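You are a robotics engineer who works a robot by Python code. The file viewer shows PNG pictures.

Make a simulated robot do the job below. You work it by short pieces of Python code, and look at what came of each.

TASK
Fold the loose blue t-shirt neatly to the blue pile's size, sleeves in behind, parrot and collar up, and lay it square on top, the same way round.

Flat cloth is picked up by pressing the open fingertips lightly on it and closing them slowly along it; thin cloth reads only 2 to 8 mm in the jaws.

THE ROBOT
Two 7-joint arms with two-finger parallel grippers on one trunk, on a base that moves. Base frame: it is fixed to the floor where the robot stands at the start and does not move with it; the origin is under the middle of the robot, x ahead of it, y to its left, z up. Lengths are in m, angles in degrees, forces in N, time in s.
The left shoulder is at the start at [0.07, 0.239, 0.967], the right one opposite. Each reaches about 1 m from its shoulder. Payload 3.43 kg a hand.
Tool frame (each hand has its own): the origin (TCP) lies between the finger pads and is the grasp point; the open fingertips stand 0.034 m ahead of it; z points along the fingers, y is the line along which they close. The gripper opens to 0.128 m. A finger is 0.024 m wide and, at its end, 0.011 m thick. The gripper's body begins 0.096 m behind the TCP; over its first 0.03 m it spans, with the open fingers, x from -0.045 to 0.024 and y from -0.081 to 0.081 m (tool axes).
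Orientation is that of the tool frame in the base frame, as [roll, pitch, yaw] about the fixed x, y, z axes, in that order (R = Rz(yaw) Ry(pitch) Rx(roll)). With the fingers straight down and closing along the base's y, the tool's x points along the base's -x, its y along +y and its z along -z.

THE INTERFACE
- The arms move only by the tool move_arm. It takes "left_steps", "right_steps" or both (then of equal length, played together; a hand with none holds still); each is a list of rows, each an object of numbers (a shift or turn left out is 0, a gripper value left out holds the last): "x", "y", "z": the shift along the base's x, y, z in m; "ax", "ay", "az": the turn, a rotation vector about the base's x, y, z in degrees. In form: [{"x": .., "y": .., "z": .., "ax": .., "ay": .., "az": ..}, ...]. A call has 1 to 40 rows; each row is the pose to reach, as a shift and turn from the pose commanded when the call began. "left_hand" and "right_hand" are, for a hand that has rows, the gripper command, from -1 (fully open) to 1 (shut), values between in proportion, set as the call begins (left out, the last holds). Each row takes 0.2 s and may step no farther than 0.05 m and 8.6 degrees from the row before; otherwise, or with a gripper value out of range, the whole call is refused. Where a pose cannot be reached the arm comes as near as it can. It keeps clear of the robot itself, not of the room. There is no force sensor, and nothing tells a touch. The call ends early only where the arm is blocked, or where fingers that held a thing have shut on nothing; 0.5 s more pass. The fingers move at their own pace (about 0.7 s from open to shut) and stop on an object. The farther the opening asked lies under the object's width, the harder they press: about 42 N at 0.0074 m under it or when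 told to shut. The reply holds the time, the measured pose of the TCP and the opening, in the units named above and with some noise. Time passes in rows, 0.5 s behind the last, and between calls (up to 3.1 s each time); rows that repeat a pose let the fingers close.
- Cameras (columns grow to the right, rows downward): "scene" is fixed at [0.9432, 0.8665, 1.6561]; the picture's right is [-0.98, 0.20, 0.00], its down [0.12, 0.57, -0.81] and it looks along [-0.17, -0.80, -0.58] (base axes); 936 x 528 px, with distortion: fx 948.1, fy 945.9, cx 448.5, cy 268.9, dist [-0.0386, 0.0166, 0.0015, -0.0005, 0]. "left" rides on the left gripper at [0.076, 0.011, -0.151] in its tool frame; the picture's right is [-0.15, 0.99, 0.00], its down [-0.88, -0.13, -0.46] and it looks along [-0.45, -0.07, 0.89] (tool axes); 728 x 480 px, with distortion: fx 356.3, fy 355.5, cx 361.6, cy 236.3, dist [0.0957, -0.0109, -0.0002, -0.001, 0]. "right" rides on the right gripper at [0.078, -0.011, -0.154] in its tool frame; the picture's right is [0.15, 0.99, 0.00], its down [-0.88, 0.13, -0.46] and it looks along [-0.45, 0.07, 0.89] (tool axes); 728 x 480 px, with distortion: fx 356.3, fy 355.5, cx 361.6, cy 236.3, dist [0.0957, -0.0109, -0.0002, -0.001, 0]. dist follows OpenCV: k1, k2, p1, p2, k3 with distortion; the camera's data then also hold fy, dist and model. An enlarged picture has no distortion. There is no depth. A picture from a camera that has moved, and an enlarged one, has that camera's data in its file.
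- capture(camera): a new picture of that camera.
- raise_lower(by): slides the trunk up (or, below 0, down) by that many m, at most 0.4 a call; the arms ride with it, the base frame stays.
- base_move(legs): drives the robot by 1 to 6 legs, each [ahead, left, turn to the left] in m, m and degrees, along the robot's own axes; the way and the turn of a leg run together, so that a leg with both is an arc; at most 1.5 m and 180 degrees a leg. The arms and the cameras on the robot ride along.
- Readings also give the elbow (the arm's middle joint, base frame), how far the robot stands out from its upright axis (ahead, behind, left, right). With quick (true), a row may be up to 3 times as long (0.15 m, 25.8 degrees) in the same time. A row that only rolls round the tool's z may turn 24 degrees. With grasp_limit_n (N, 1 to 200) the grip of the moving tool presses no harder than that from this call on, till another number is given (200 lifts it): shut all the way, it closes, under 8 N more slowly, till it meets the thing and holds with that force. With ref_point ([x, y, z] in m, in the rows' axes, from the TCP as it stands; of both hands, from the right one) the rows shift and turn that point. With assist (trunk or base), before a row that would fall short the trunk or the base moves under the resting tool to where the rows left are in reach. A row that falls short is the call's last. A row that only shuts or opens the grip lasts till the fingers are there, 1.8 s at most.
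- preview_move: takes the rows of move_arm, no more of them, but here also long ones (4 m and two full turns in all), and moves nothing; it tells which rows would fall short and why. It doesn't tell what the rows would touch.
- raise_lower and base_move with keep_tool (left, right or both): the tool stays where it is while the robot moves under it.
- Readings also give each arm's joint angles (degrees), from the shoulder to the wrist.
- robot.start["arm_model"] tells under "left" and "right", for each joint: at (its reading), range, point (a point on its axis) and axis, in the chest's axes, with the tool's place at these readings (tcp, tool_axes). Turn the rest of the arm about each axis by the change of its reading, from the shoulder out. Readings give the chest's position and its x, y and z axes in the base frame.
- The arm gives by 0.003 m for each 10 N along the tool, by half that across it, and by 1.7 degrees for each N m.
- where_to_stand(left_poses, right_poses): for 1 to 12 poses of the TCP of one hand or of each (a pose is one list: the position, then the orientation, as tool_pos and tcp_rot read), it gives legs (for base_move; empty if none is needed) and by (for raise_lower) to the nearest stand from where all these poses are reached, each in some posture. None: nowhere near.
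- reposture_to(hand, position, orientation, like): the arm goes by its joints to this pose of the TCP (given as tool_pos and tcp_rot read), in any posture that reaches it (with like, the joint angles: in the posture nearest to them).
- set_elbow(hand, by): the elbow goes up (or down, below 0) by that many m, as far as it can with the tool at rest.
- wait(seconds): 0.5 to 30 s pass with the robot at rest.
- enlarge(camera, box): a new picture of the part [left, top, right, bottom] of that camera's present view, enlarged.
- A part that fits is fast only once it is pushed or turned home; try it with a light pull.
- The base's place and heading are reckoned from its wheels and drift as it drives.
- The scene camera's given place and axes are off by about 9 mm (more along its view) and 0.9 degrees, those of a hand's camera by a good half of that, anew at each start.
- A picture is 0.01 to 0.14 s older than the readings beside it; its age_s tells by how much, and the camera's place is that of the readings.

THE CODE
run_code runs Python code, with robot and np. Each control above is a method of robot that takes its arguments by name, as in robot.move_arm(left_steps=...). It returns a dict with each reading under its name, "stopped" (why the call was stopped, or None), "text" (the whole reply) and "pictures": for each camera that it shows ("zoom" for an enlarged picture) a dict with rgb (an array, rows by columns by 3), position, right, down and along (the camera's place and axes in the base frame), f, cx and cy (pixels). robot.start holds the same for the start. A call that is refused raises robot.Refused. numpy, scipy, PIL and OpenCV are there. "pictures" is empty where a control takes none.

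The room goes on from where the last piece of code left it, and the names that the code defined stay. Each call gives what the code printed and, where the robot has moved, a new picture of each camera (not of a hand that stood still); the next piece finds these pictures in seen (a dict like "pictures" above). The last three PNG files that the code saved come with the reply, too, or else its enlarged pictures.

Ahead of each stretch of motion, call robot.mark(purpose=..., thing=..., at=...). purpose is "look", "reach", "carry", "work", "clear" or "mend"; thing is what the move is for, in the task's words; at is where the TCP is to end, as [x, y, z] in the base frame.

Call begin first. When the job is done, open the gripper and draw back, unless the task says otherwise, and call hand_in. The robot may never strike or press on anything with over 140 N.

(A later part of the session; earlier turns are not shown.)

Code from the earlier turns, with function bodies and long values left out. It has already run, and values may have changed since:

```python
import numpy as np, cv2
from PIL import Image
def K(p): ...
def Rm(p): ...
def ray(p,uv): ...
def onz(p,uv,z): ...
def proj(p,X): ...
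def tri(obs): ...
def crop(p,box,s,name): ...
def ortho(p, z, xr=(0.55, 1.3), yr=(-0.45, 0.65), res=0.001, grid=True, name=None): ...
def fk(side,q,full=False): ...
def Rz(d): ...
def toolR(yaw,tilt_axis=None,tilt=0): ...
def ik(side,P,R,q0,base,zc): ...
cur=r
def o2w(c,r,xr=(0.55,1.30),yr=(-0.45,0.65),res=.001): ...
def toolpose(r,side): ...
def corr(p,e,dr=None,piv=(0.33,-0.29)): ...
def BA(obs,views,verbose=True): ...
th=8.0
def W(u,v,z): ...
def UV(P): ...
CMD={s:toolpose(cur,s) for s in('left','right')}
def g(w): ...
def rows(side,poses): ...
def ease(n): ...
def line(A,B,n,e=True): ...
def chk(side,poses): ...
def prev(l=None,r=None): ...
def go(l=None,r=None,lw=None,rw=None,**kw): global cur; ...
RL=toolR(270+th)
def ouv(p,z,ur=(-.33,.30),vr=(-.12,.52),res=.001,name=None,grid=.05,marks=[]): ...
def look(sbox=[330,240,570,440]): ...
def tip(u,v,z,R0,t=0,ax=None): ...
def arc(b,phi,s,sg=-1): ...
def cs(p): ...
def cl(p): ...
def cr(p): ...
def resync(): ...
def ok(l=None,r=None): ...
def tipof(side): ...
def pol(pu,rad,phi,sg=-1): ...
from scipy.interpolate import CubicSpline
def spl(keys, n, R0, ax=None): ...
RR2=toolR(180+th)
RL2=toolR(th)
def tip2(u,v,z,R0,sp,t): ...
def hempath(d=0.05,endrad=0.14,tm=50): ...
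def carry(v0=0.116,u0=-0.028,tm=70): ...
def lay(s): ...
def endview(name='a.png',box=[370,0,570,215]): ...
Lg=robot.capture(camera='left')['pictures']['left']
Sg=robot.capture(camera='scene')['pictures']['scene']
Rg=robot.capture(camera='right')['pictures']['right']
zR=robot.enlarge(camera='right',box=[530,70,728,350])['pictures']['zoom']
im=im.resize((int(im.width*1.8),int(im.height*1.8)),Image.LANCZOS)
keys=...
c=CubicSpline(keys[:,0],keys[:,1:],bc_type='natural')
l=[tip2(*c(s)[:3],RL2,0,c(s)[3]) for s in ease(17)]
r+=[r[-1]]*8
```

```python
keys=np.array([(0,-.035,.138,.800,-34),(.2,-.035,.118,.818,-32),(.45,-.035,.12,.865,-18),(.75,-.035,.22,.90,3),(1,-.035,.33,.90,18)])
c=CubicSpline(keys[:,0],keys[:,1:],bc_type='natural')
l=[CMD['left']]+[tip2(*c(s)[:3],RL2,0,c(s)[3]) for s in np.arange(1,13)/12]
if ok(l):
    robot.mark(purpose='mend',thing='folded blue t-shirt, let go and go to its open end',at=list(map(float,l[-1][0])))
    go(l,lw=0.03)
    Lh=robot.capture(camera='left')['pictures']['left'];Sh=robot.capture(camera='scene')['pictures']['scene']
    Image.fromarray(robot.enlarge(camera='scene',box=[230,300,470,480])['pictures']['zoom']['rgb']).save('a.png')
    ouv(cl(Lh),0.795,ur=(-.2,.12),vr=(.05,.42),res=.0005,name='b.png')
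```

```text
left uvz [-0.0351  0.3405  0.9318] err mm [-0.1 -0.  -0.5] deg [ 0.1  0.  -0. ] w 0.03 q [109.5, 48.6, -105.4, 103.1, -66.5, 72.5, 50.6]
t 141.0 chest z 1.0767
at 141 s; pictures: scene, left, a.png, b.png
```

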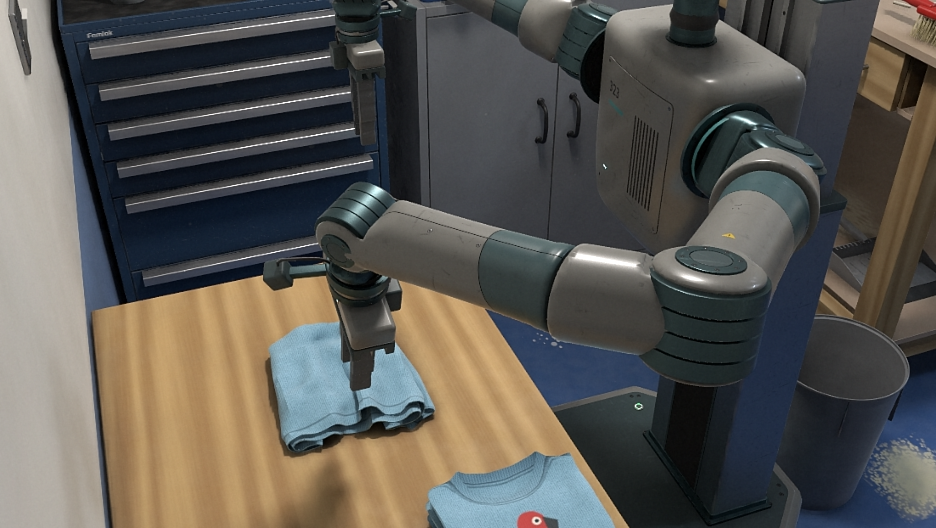

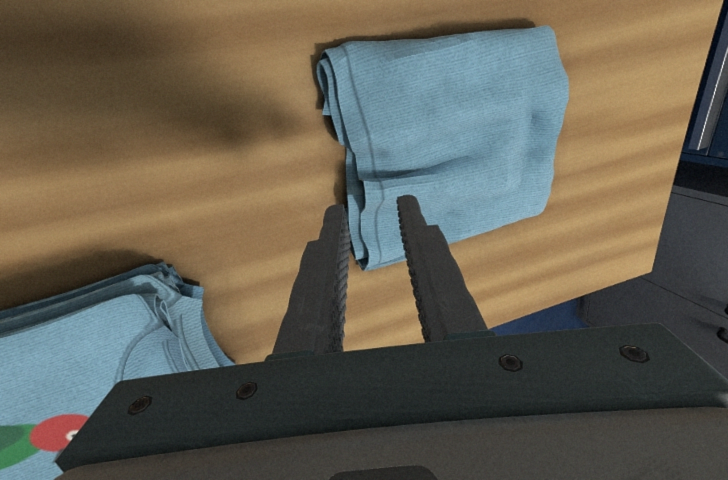

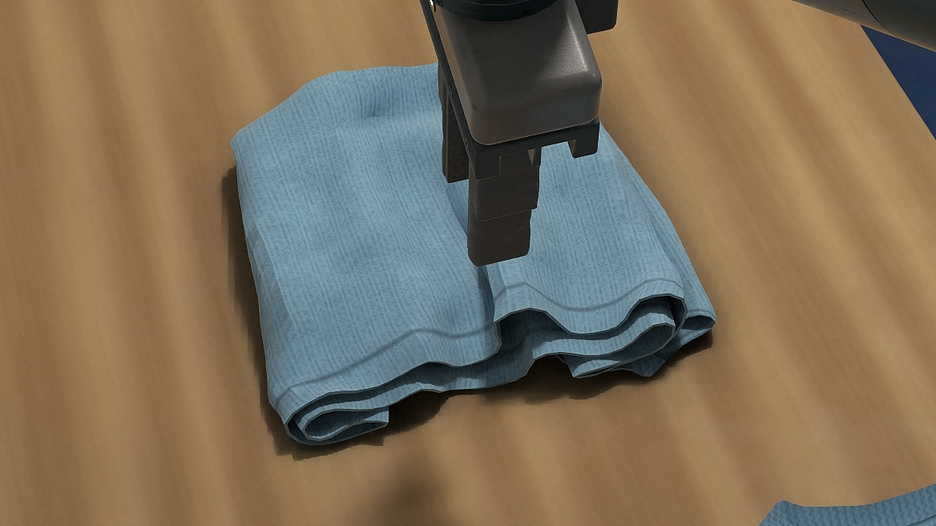

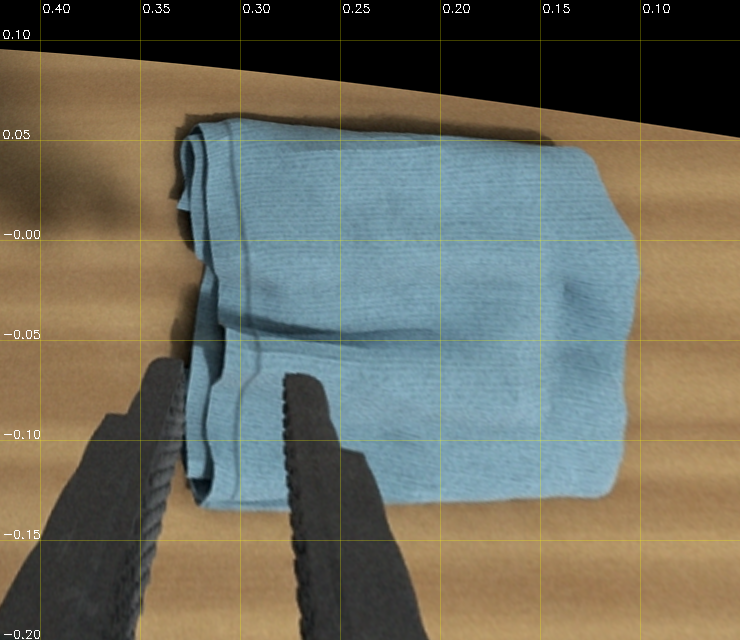

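```python
l=line(CMD['left'],tip2(0.03,0.296,0.845,RL2,5,0),13)
keys=np.array([(0,-.19,-.2,.93,0),(.4,-.165,.02,.91,-6),(.8,-.112,.235,.875,-11),(1,-.098,.296,.85,-12)])
c=CubicSpline(keys[:,0],keys[:,1:],bc_type='natural')
r=[tip2(*c(s)[:3],RR2,c(s)[3],0) for s in ease(15)]
l=line(CMD['left'],tip2(0.03,0.296,0.845,RL2,5,0),10);l+=[l[-1]]*5
if ok(l,r):
    robot.mark(purpose='mend',thing='folded blue t-shirt, hem corners',at=list(map(float,l[-1][0])))
    go(l,r,lw=0.038,rw=0.038)
    Li=robot.capture(camera='left')['pictures']['left'];Ri=robot.capture(camera='right')['pictures']['right']
    ouv(cl(Li),0.797,ur=(-.2,.12),vr=(.05,.42),res=.0005,name='a.png')
    ouv(cr(Ri),0.803,ur=(-.2,.12),vr=(.05,.42),res=.0005,name='b.png')
```

```text
right step too long 0.05227676946678075 1.263907597920926
every row is in reach
at 141 s; pictures: scene
```

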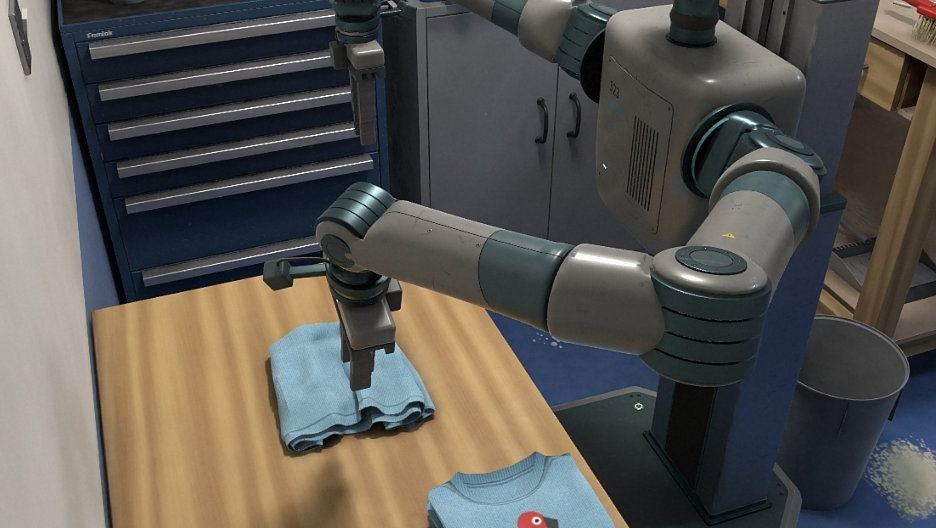

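```python
r=[tip2(*c(s)[:3],RR2,c(s)[3],0) for s in ease(17)]
l=line(CMD['left'],tip2(0.03,0.296,0.845,RL2,5,0),11);l+=[l[-1]]*6
if ok(l,r):
    robot.mark(purpose='mend',thing='folded blue t-shirt, hem corners',at=list(map(float,l[-1][0])))
    go(l,r,lw=0.038,rw=0.038)
    Li=robot.capture(camera='left')['pictures']['left'];Ri=robot.capture(camera='right')['pictures']['right']
    ouv(cl(Li),0.797,ur=(-.2,.12),vr=(.05,.42),res=.0005,name='a.png')
    ouv(cr(Ri),0.803,ur=(-.2,.12),vr=(.05,.42),res=.0005,name='b.png')
```

```text
left uvz [0.0324 0.2966 0.8787] err mm [-0.6  0.6 -0.2] deg [0.1 0.1 0.1] w 0.0381 q [106.1, 28.2, -111.1, 84.0, -70.5, 81.8, 51.3]
right uvz [-0.1055  0.2967  0.8832] err mm [-0.5  0.7 -0.1] deg [ 0.1  0.  -0.1] w 0.0377 q [101.1, -6.1, -96.0, 92.9, -91.5, 83.9, -81.1]
t 145.4 chest z 1.0768
at 145 s; pictures: scene, right, left, a.png, b.png
```

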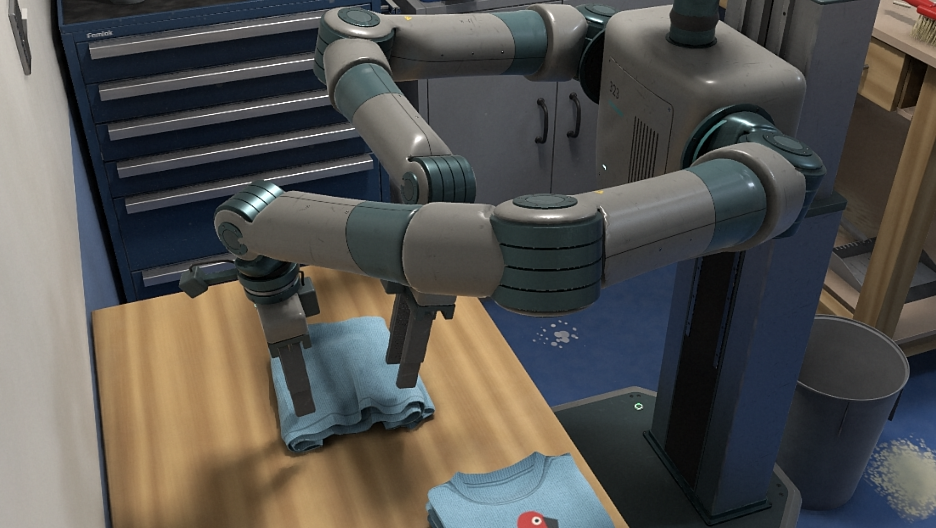

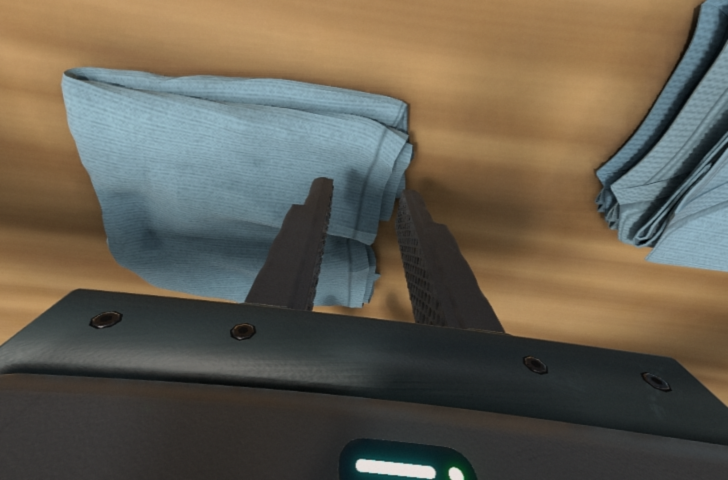

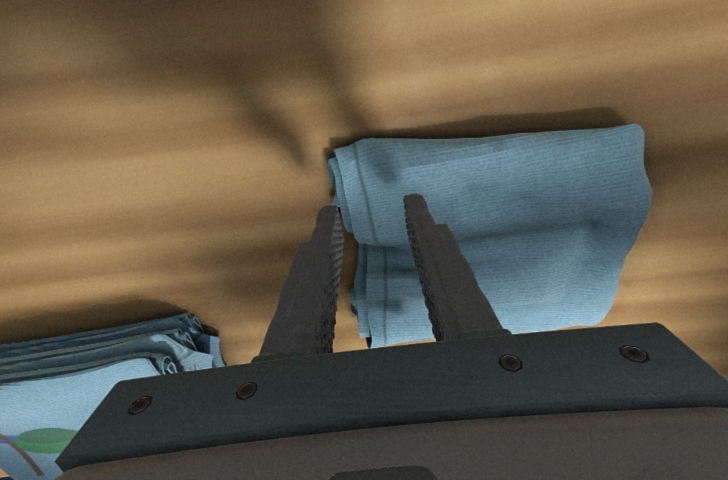

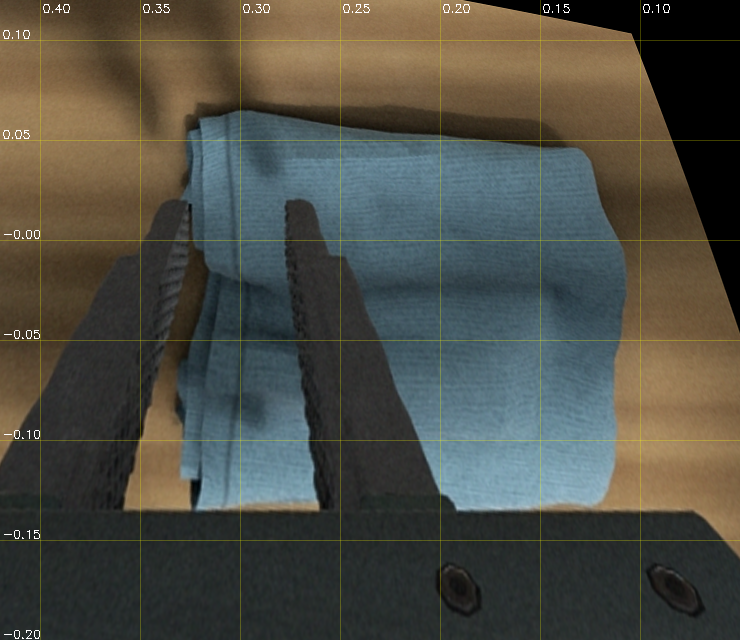

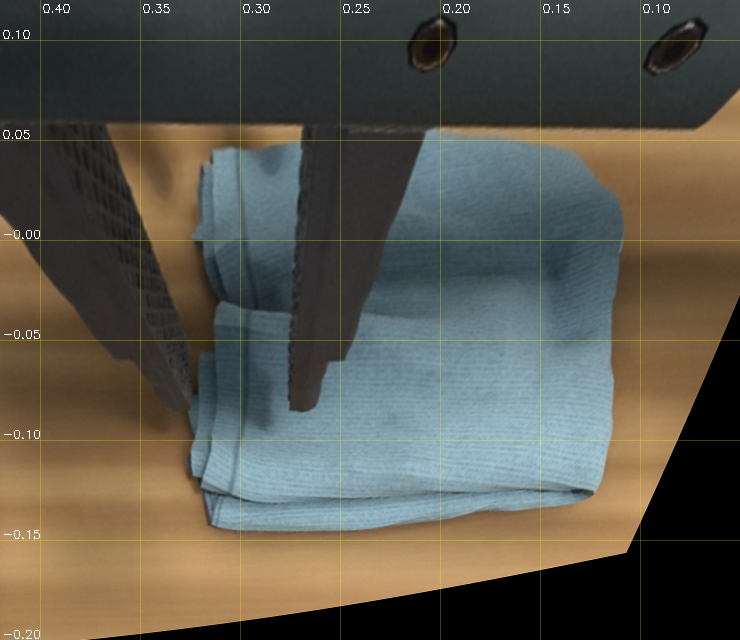

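```python
l=line(CMD['left'],tip2(0.033,0.298,0.787,RL2,5,0),6);r=line(CMD['right'],tip2(-0.099,0.293,0.7925,RR2,-12,0),6)
if ok(l,r):
    robot.mark(purpose='mend',thing='folded blue t-shirt, hem corners',at=list(map(float,l[-1][0])))
    go(l,r)
    look([250,340,460,470])
```

```text
left uvz [0.0358 0.2978 0.822 ] err mm [-0.2 -0.2  1.1] deg [-0.   0.1  0.1] w 0.0381 q [102.0, 27.7, -113.2, 83.3, -73.1, 77.1, 50.9]
right uvz [-0.1068  0.2931  0.8256] err mm [-0.8  0.1 -0.2] deg [ 0.1  0.  -0.1] w 0.0377 q [96.7, -6.2, -100.1, 93.7, -96.2, 80.7, -79.3]
t 147.3 chest z 1.0764
at 147 s; pictures: scene, right, left, 211_zoom.png, 212_zoom.png, 213_zoom.png
```

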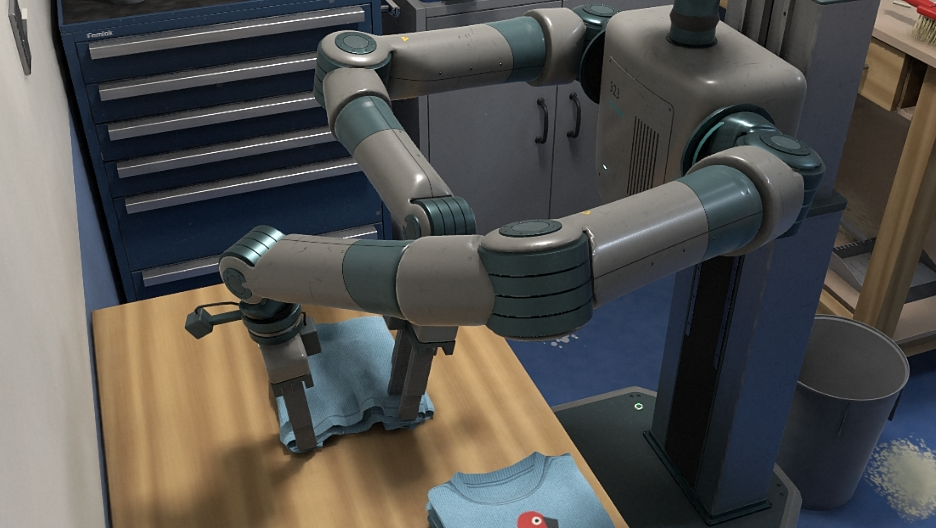

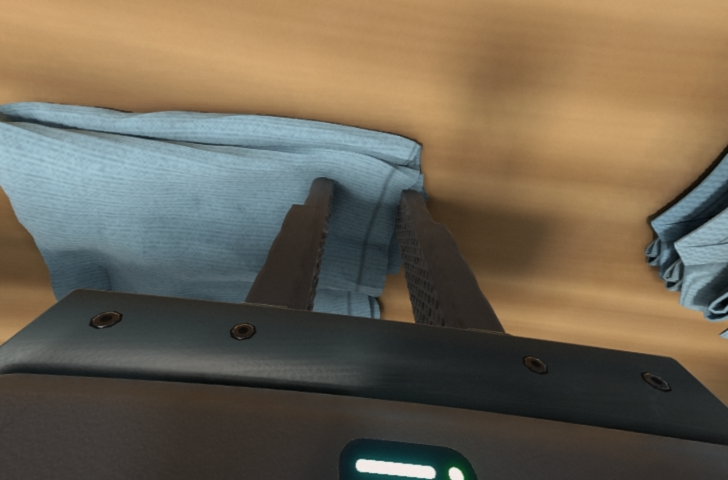

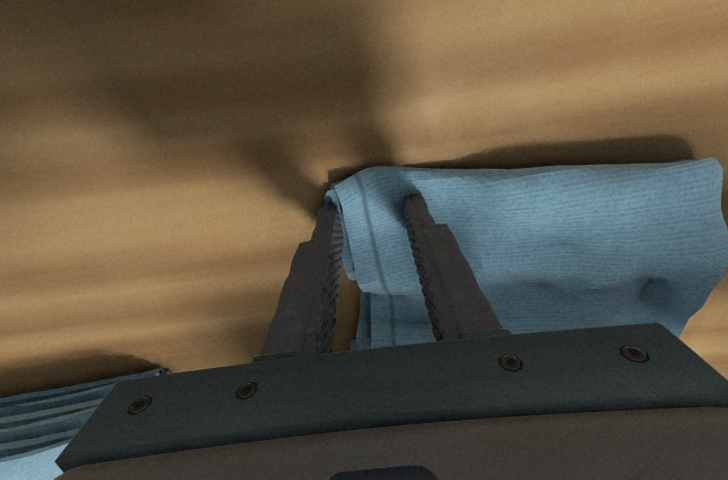

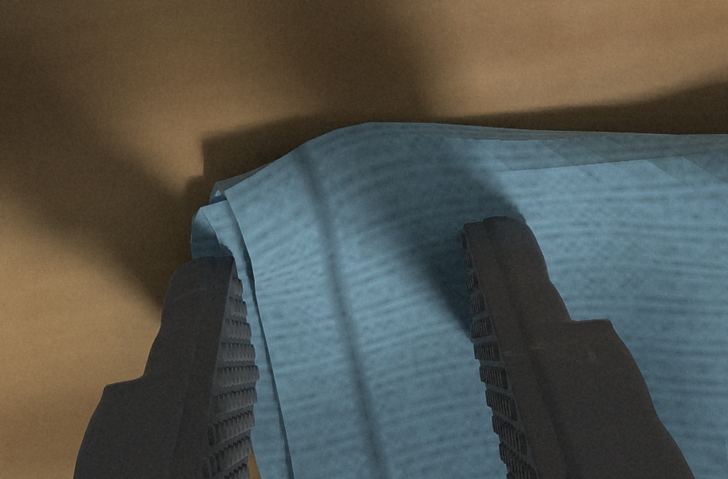

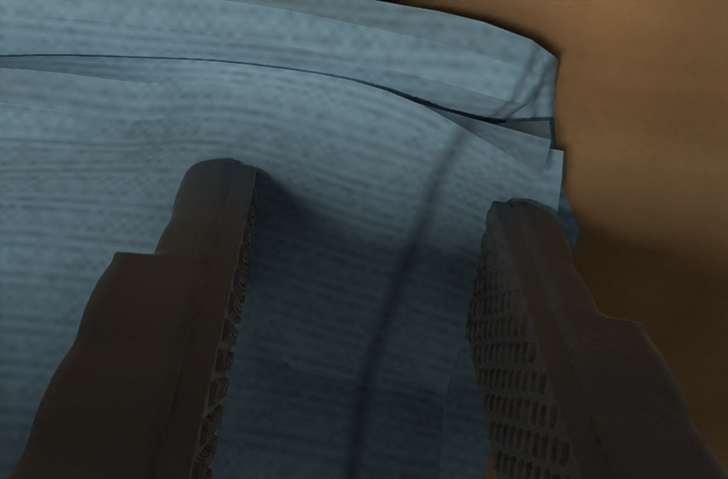

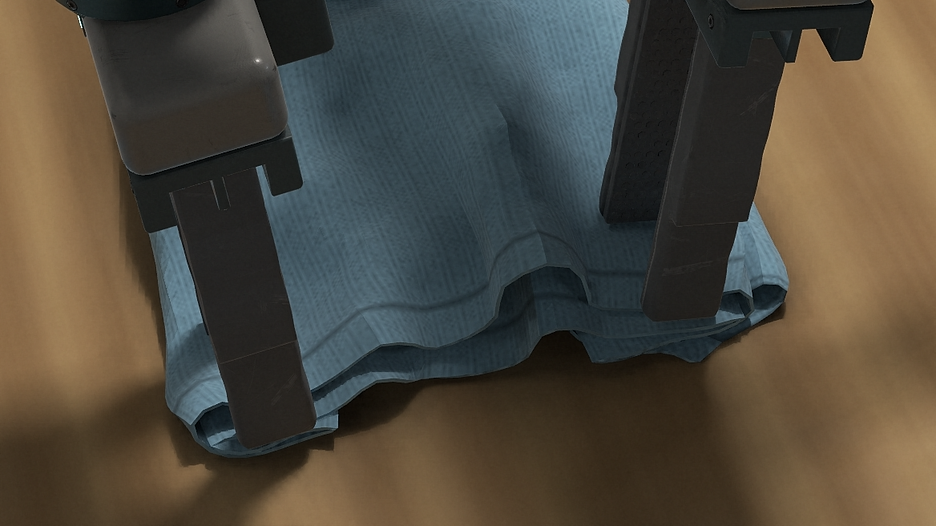

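```python
robot.mark(purpose='mend',thing='folded blue t-shirt, pinch the hem corners',at=list(map(float,CMD['left'][0])))
go([CMD['left']]*7,[tip2(-0.099,0.293,0.7915,RR2,-12,0)]*7,lw=0,rw=0,grasp_limit_n=7)
look([250,340,460,470])
```

```text
left uvz [0.036  0.2979 0.8221] err mm [ 0.  -0.1  1.2] deg [ 0.1  0.2 -0. ] w 0.0044 q [101.9, 27.7, -113.2, 83.2, -73.1, 77.3, 50.8]
right uvz [-0.1068  0.2928  0.8249] err mm [-0.7 -0.2  0.1] deg [ 0.  -0.  -0.1] w 0.0026 q [96.7, -6.2, -100.1, 93.7, -96.3, 80.8, -79.2]
t 149.5 chest z 1.0763
at 150 s; pictures: scene, right, left, 216_zoom.png, 217_zoom.png, 218_zoom.png
```

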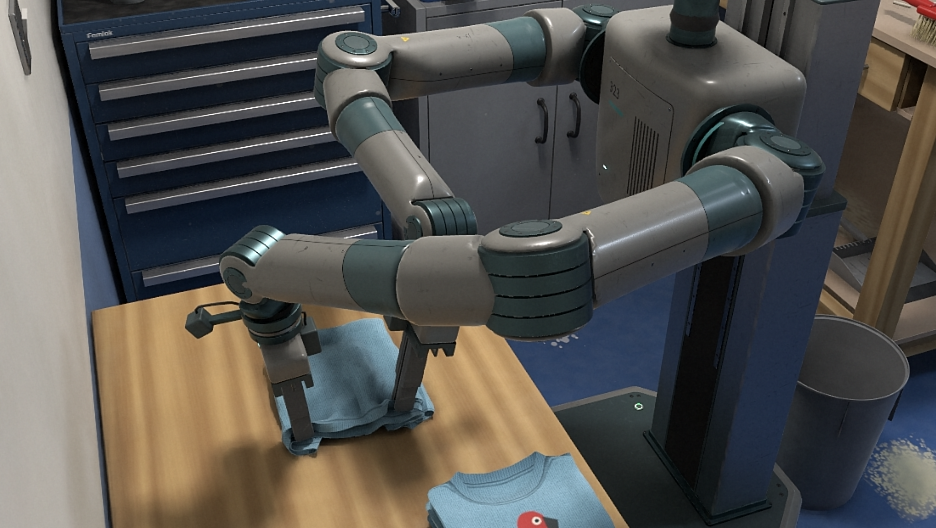

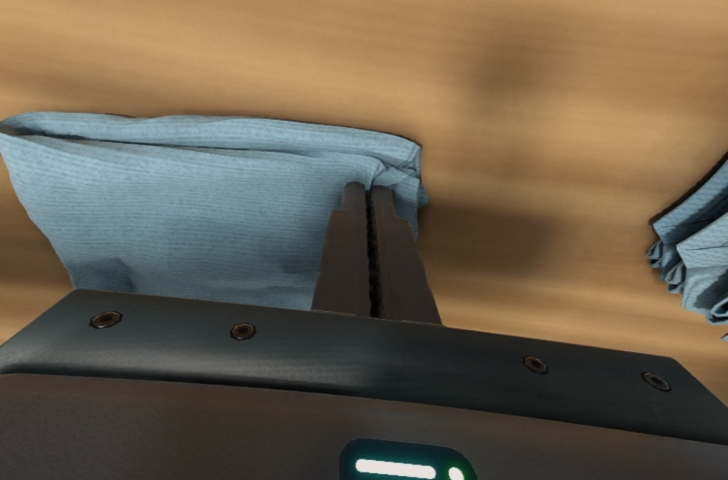

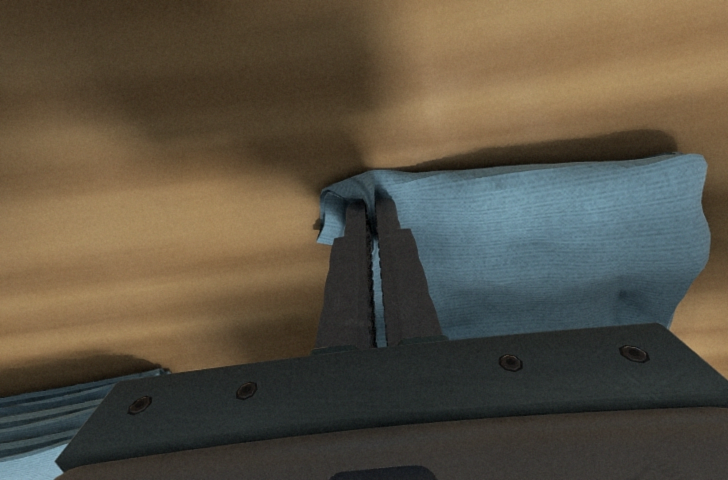

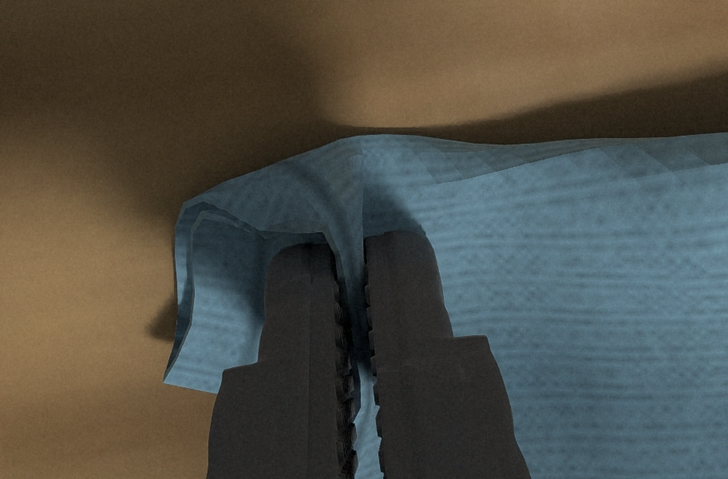

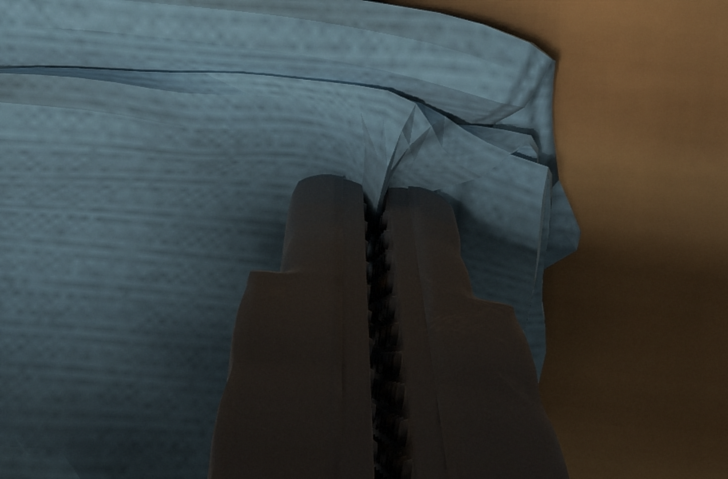

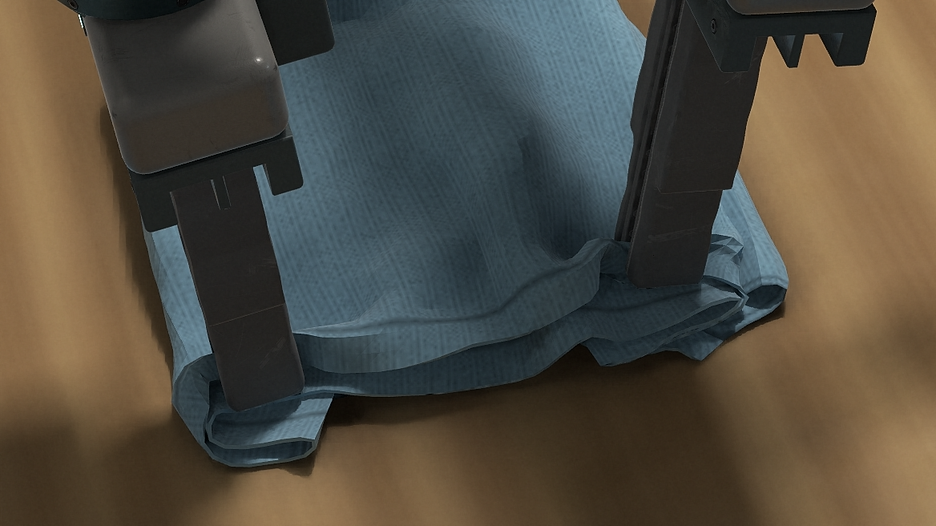

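```python
l=[CMD['left']];r=[CMD['right']]
n=14
for s in ease(n):
    phi=3+122*s; rad=0.176
    v=0.12+rad*np.cos(np.radians(phi)); z=0.786+rad*np.sin(np.radians(phi))
    l.append(tip2(0.033+.002*s,v+.002*(1-s),z,RL2,5,-12*s)); r.append(tip2(-0.099-.004*s,v-.003*(1-s),z+.002,RR2,-12,-12*s))
if ok(l,r):
    robot.mark(purpose='mend',thing='blue t-shirt, open the half fold',at=list(map(float,l[-1][0])))
    go(l,r,lw=0,rw=0,grasp_limit_n=25)
    Sj=robot.capture(camera='scene')['pictures']['scene']
    Image.fromarray(robot.enlarge(camera='scene',box=[210,200,480,470])['pictures']['zoom']['rgb']).save('a.png')
    ouv(cs(Sj),0.785,ur=(-.2,.12),vr=(.0,.42),res=.0006,name='b.png')
```

```text
left uvz [0.0375 0.0117 0.9631] err mm [-0.5 -0.3 -0.2] deg [0.1 0.  0.3] w 0.0033 q [107.8, -15.7, -109.3, 39.9, -64.1, 100.9, 53.0]
right uvz [-0.111   0.0119  0.9642] err mm [-1.  -0.3 -0.5] deg [-0.  -0.3  0. ] w 0.0022 q [103.4, 39.5, -86.3, 124.3, -86.2, 81.5, -92.9]
t 154.4 chest z 1.0761
at 154 s; pictures: scene, right, left, a.png, b.png
```

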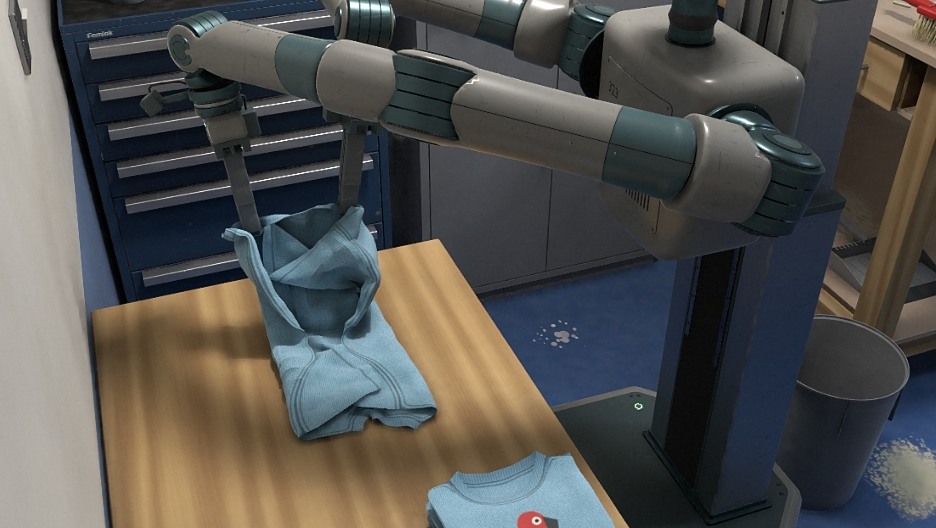

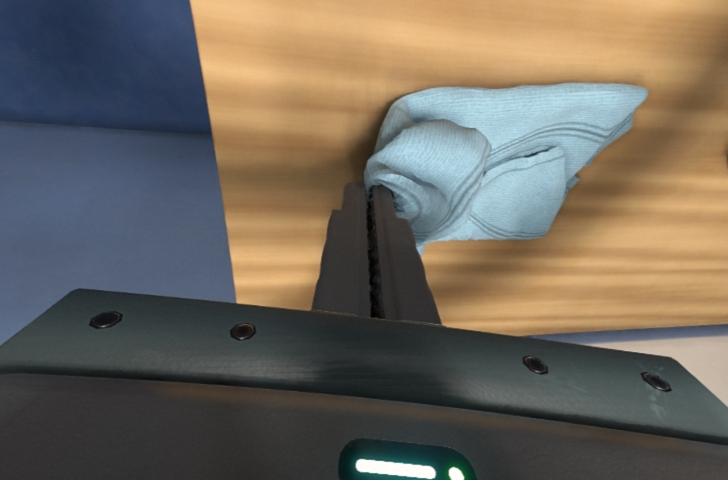

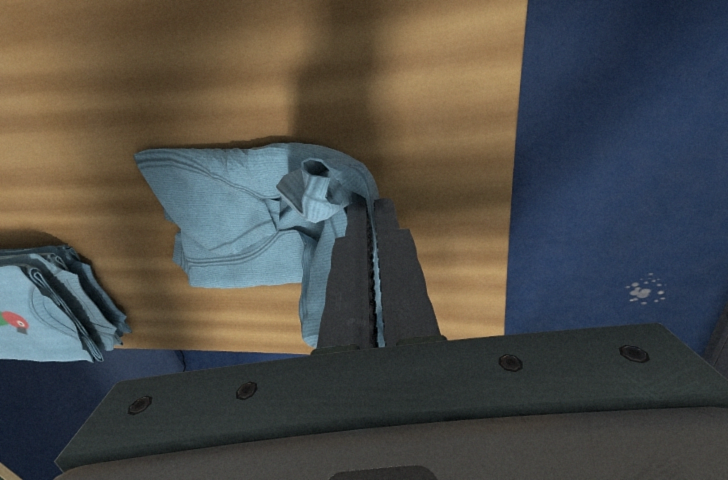

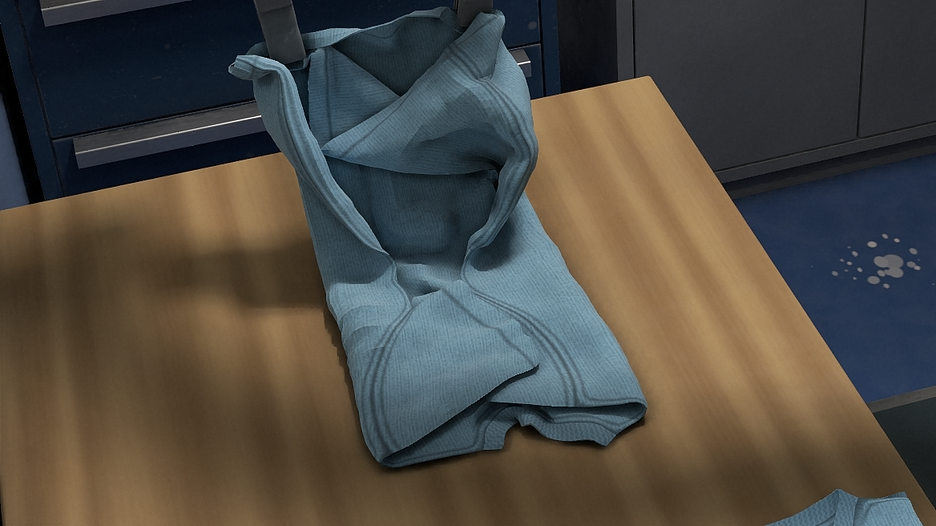

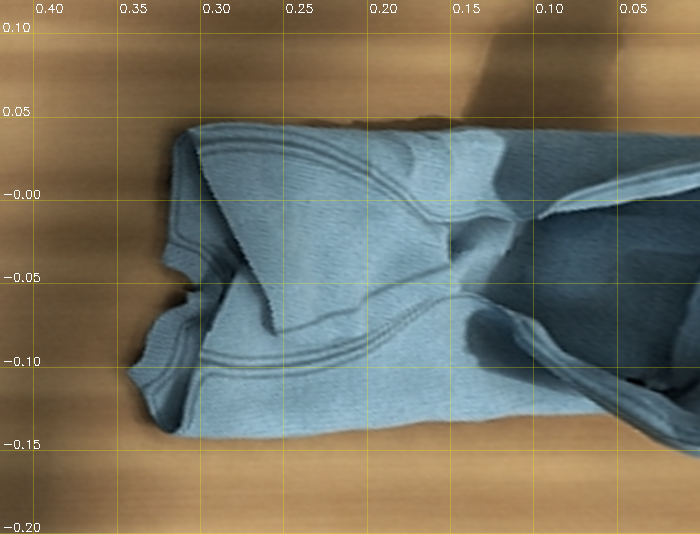

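```python
l=[];r=[]
for s in ease(9):
    phi=125+50*s; rad=0.176+.008*s
    v=0.12+rad*np.cos(np.radians(phi)); z=0.786+rad*np.sin(np.radians(phi))-.004*s
    l.append(tip2(0.035+.004*s,v,z,RL2,5,-12+10*s)); r.append(tip2(-0.103-.006*s,v,z+.002,RR2,-12,-12-10*s))
if ok(l,r):
    robot.mark(purpose='mend',thing='blue t-shirt, lay the hem half flat',at=list(map(float,l[-1][0])))
    go(l,r)
    Image.fromarray(robot.enlarge(camera='scene',box=[210,230,480,470])['pictures']['zoom']['rgb']).save('a.png')
```

```text
left uvz [ 0.0423 -0.0644  0.8311] err mm [ 0.4  0.1 -0.8] deg [-0.   0.1  0.2] w 0.0033 q [93.4, -22.0, -104.4, 29.6, -72.1, 89.6, 50.9]
right uvz [-0.1169 -0.0757  0.8307] err mm [-0.8  0.1 -0.2] deg [ 0.1  0.  -0.2] w 0.0022 q [86.5, 58.4, -90.6, 129.0, -98.7, 63.9, -105.9]
t 156.8 chest z 1.0747
at 157 s; pictures: scene, right, left, a.png
```

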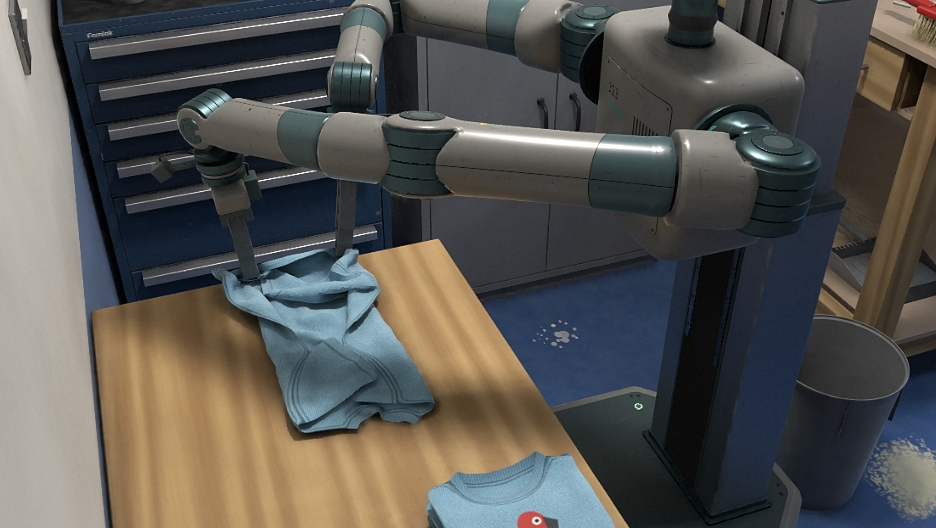

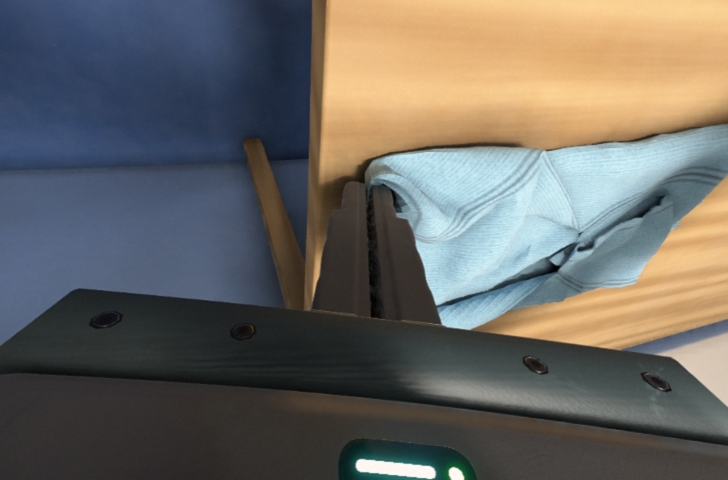

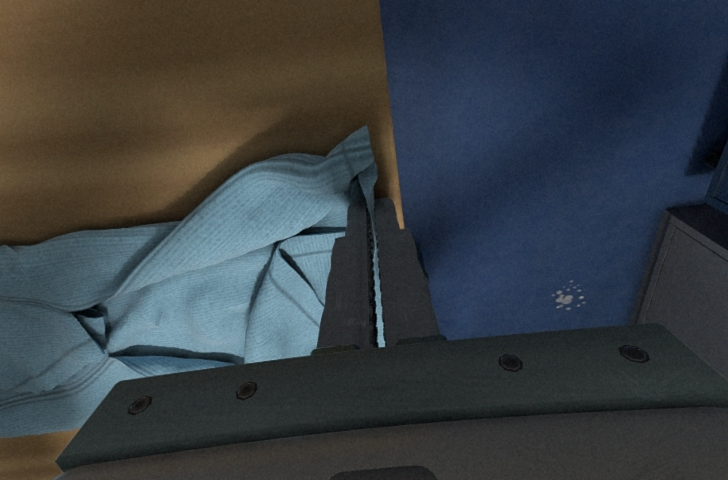

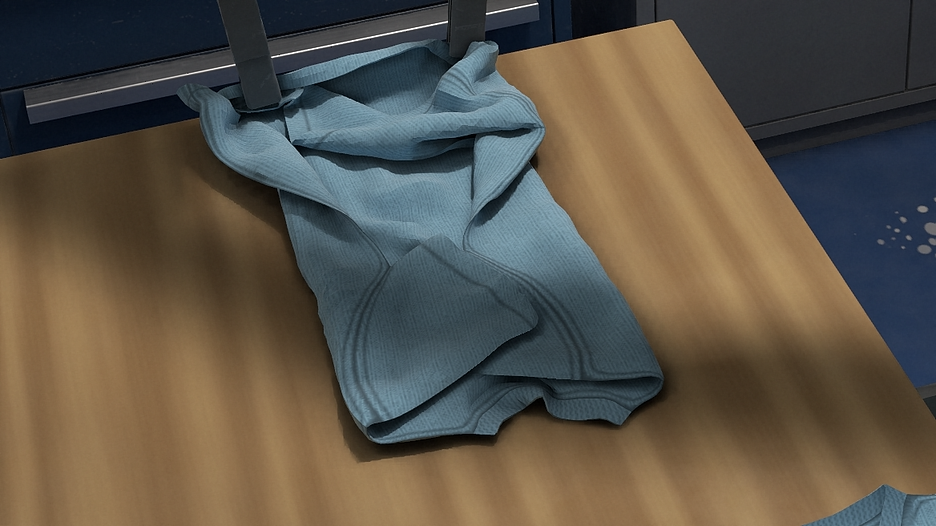

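```python
a=tipof('left');b=tipof('right')
kl=np.array([(0,*a,-2),(.25,a[0],a[1]-.002,.84,-2),(.55,.035,.0,.895,0),(1,.0,.2,.9,0)]);kr=np.array([(0,*b,-22),(.25,b[0],b[1]-.012,.84,-20),(.55,-.12,-.06,.895,-10),(1,-.12,-.04,.91,0)])
c1=CubicSpline(kl[:,0],kl[:,1:],bc_type='natural');c2=CubicSpline(kr[:,0],kr[:,1:],bc_type='natural')
l=[CMD['left']];r=[CMD['right']]
n=18
for i in range(1,n+1):
    s=i/n; f=np.clip((s-.35)/.65,0,1)
    l.append(tip2(*c1(s)[:3],toolR(th-90*f),5*(1-f),c1(s)[3])); r.append(tip2(*c2(s)[:3],RR2,-12*(1-f),c2(s)[3]))
if ok(l,r):
    robot.mark(purpose='mend',thing='blue t-shirt, far sleeve',at=list(map(float,l[-1][0])))
    go(l,r,lw=0.026,rw=0.026)
    Lk=robot.capture(camera='left')['pictures']['left'];Rk=robot.capture(camera='right')['pictures']['right'];Sk=robot.capture(camera='scene')['pictures']['scene']
    ouv(cl(Lk),0.79,ur=(-.2,.15),vr=(-.14,.42),res=.0006,name='a.png')
    ouv(cr(Rk),0.79,ur=(-.2,.15),vr=(-.14,.42),res=.0006,name='b.png')
    Image.fromarray(robot.enlarge(camera='scene',box=[200,230,470,450])['pictures']['zoom']['rgb']).save('c.png')
```

```text
left uvz [-0.0002  0.2005  0.9337] err mm [-0.2  0.5 -0.3] deg [ 0.  -0.1  0.2] w 0.0263 q [95.1, 23.1, -83.0, 90.8, -85.4, 98.8, -21.2]
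right uvz [-0.1205 -0.0397  0.9434] err mm [-0.5  0.3 -0.6] deg [ 0.3 -0.1 -0.1] w 0.0263 q [103.4, 39.2, -90.0, 118.0, -77.2, 92.2, -101.0]
t 166.9 chest z 1.0775
at 167 s; pictures: scene, right, left, a.png, b.png, c.png
```

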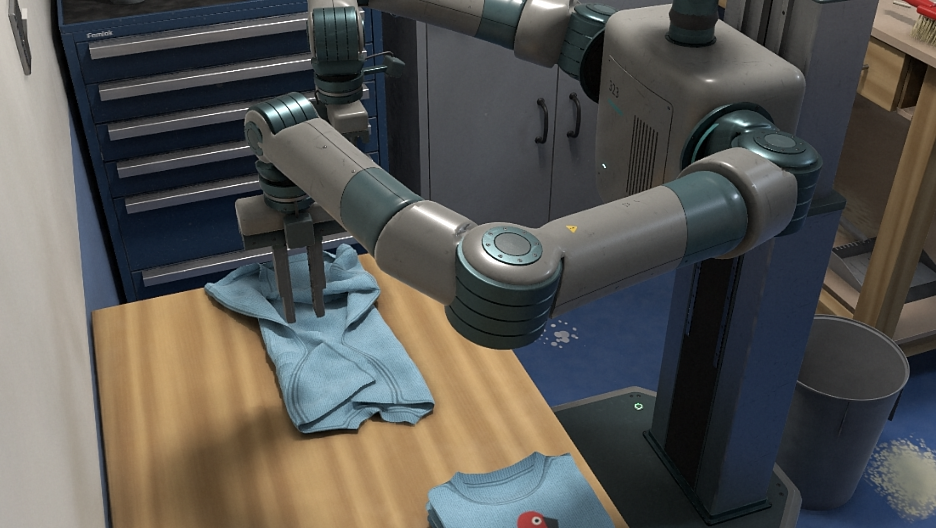

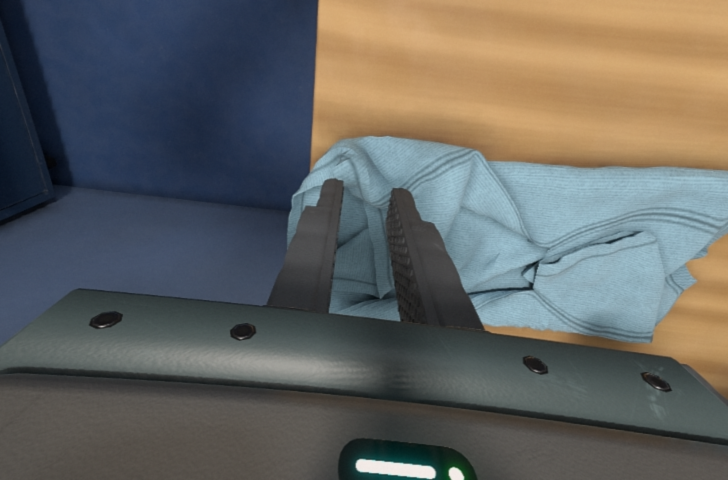

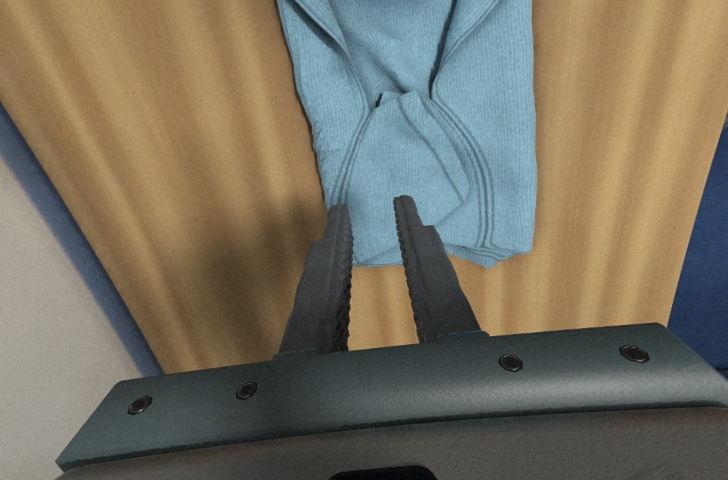

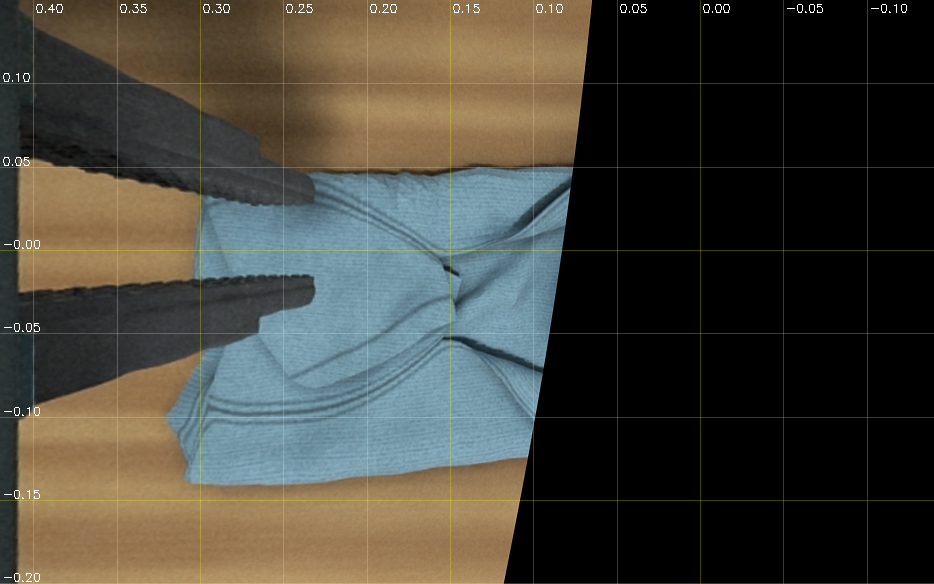

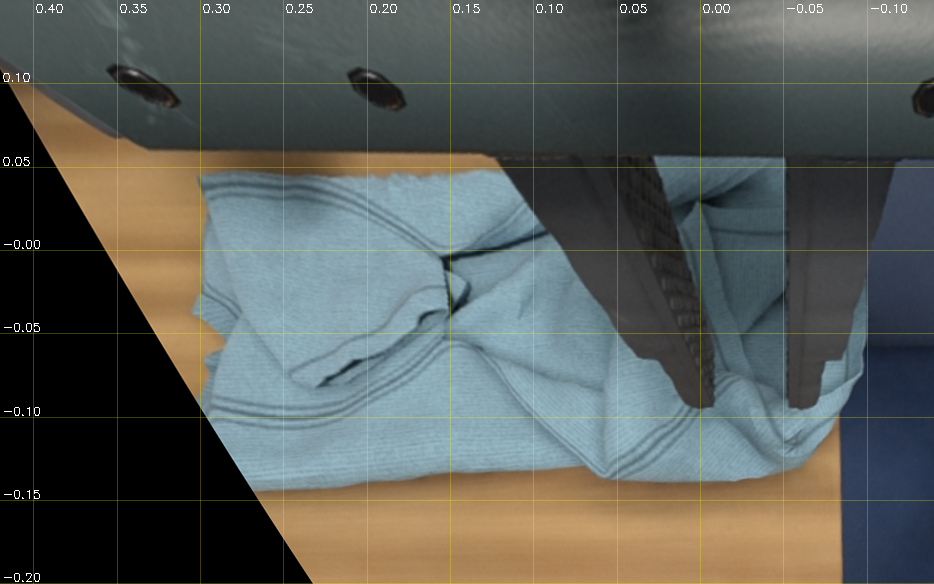

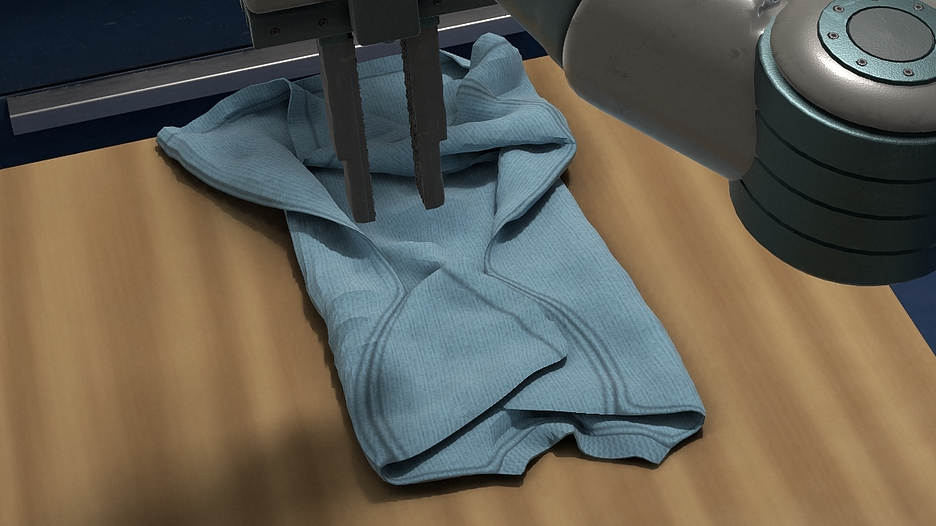

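```python
keys=np.array([(0,0,.2,.9),(.4,-.035,.218,.865),(.75,-.051,.226,.82),(1,-.052,.227,.7875)]);c=CubicSpline(keys[:,0],keys[:,1:],bc_type='natural')
l=[tip(*c(s),RL) for s in ease(8)]
if ok(l):
    robot.mark(purpose='mend',thing='blue t-shirt, far sleeve',at=list(map(float,l[-1][0])))
    go(l,lw=0.036)
    robot.enlarge(camera='left',box=[270,110,500,270])
    lag=cur['left_tool_pos'][2]-l[-1][0][2]
    if lag<0.0025:
        go([tip(-.052,.227,.7875-max(0,0.0008-lag),RL)]*7,lw=0,grasp_limit_n=7)
        robot.enlarge(camera='left',box=[270,110,500,270]);robot.enlarge(camera='scene',box=[260,320,460,450])
```

```text
left uvz [-0.0523  0.227   0.8221] err mm [-0.3 -0.   0.6] deg [ 0.  -0.   0.2] w 0.0363 q [85.8, 29.7, -86.8, 104.9, -93.6, 91.9, -14.6]
t 169.0 chest z 1.0776
left uvz [-0.0517  0.227   0.8219] err mm [0.3 0.  0.6] deg [-0.1 -0.   0.2] w 0.0044 q [85.7, 29.7, -86.8, 104.7, -93.5, 91.8, -14.8]
t 172.9 chest z 1.0776
at 173 s; pictures: scene, left, 238_zoom.png, 240_zoom.png, 241_zoom.png
```

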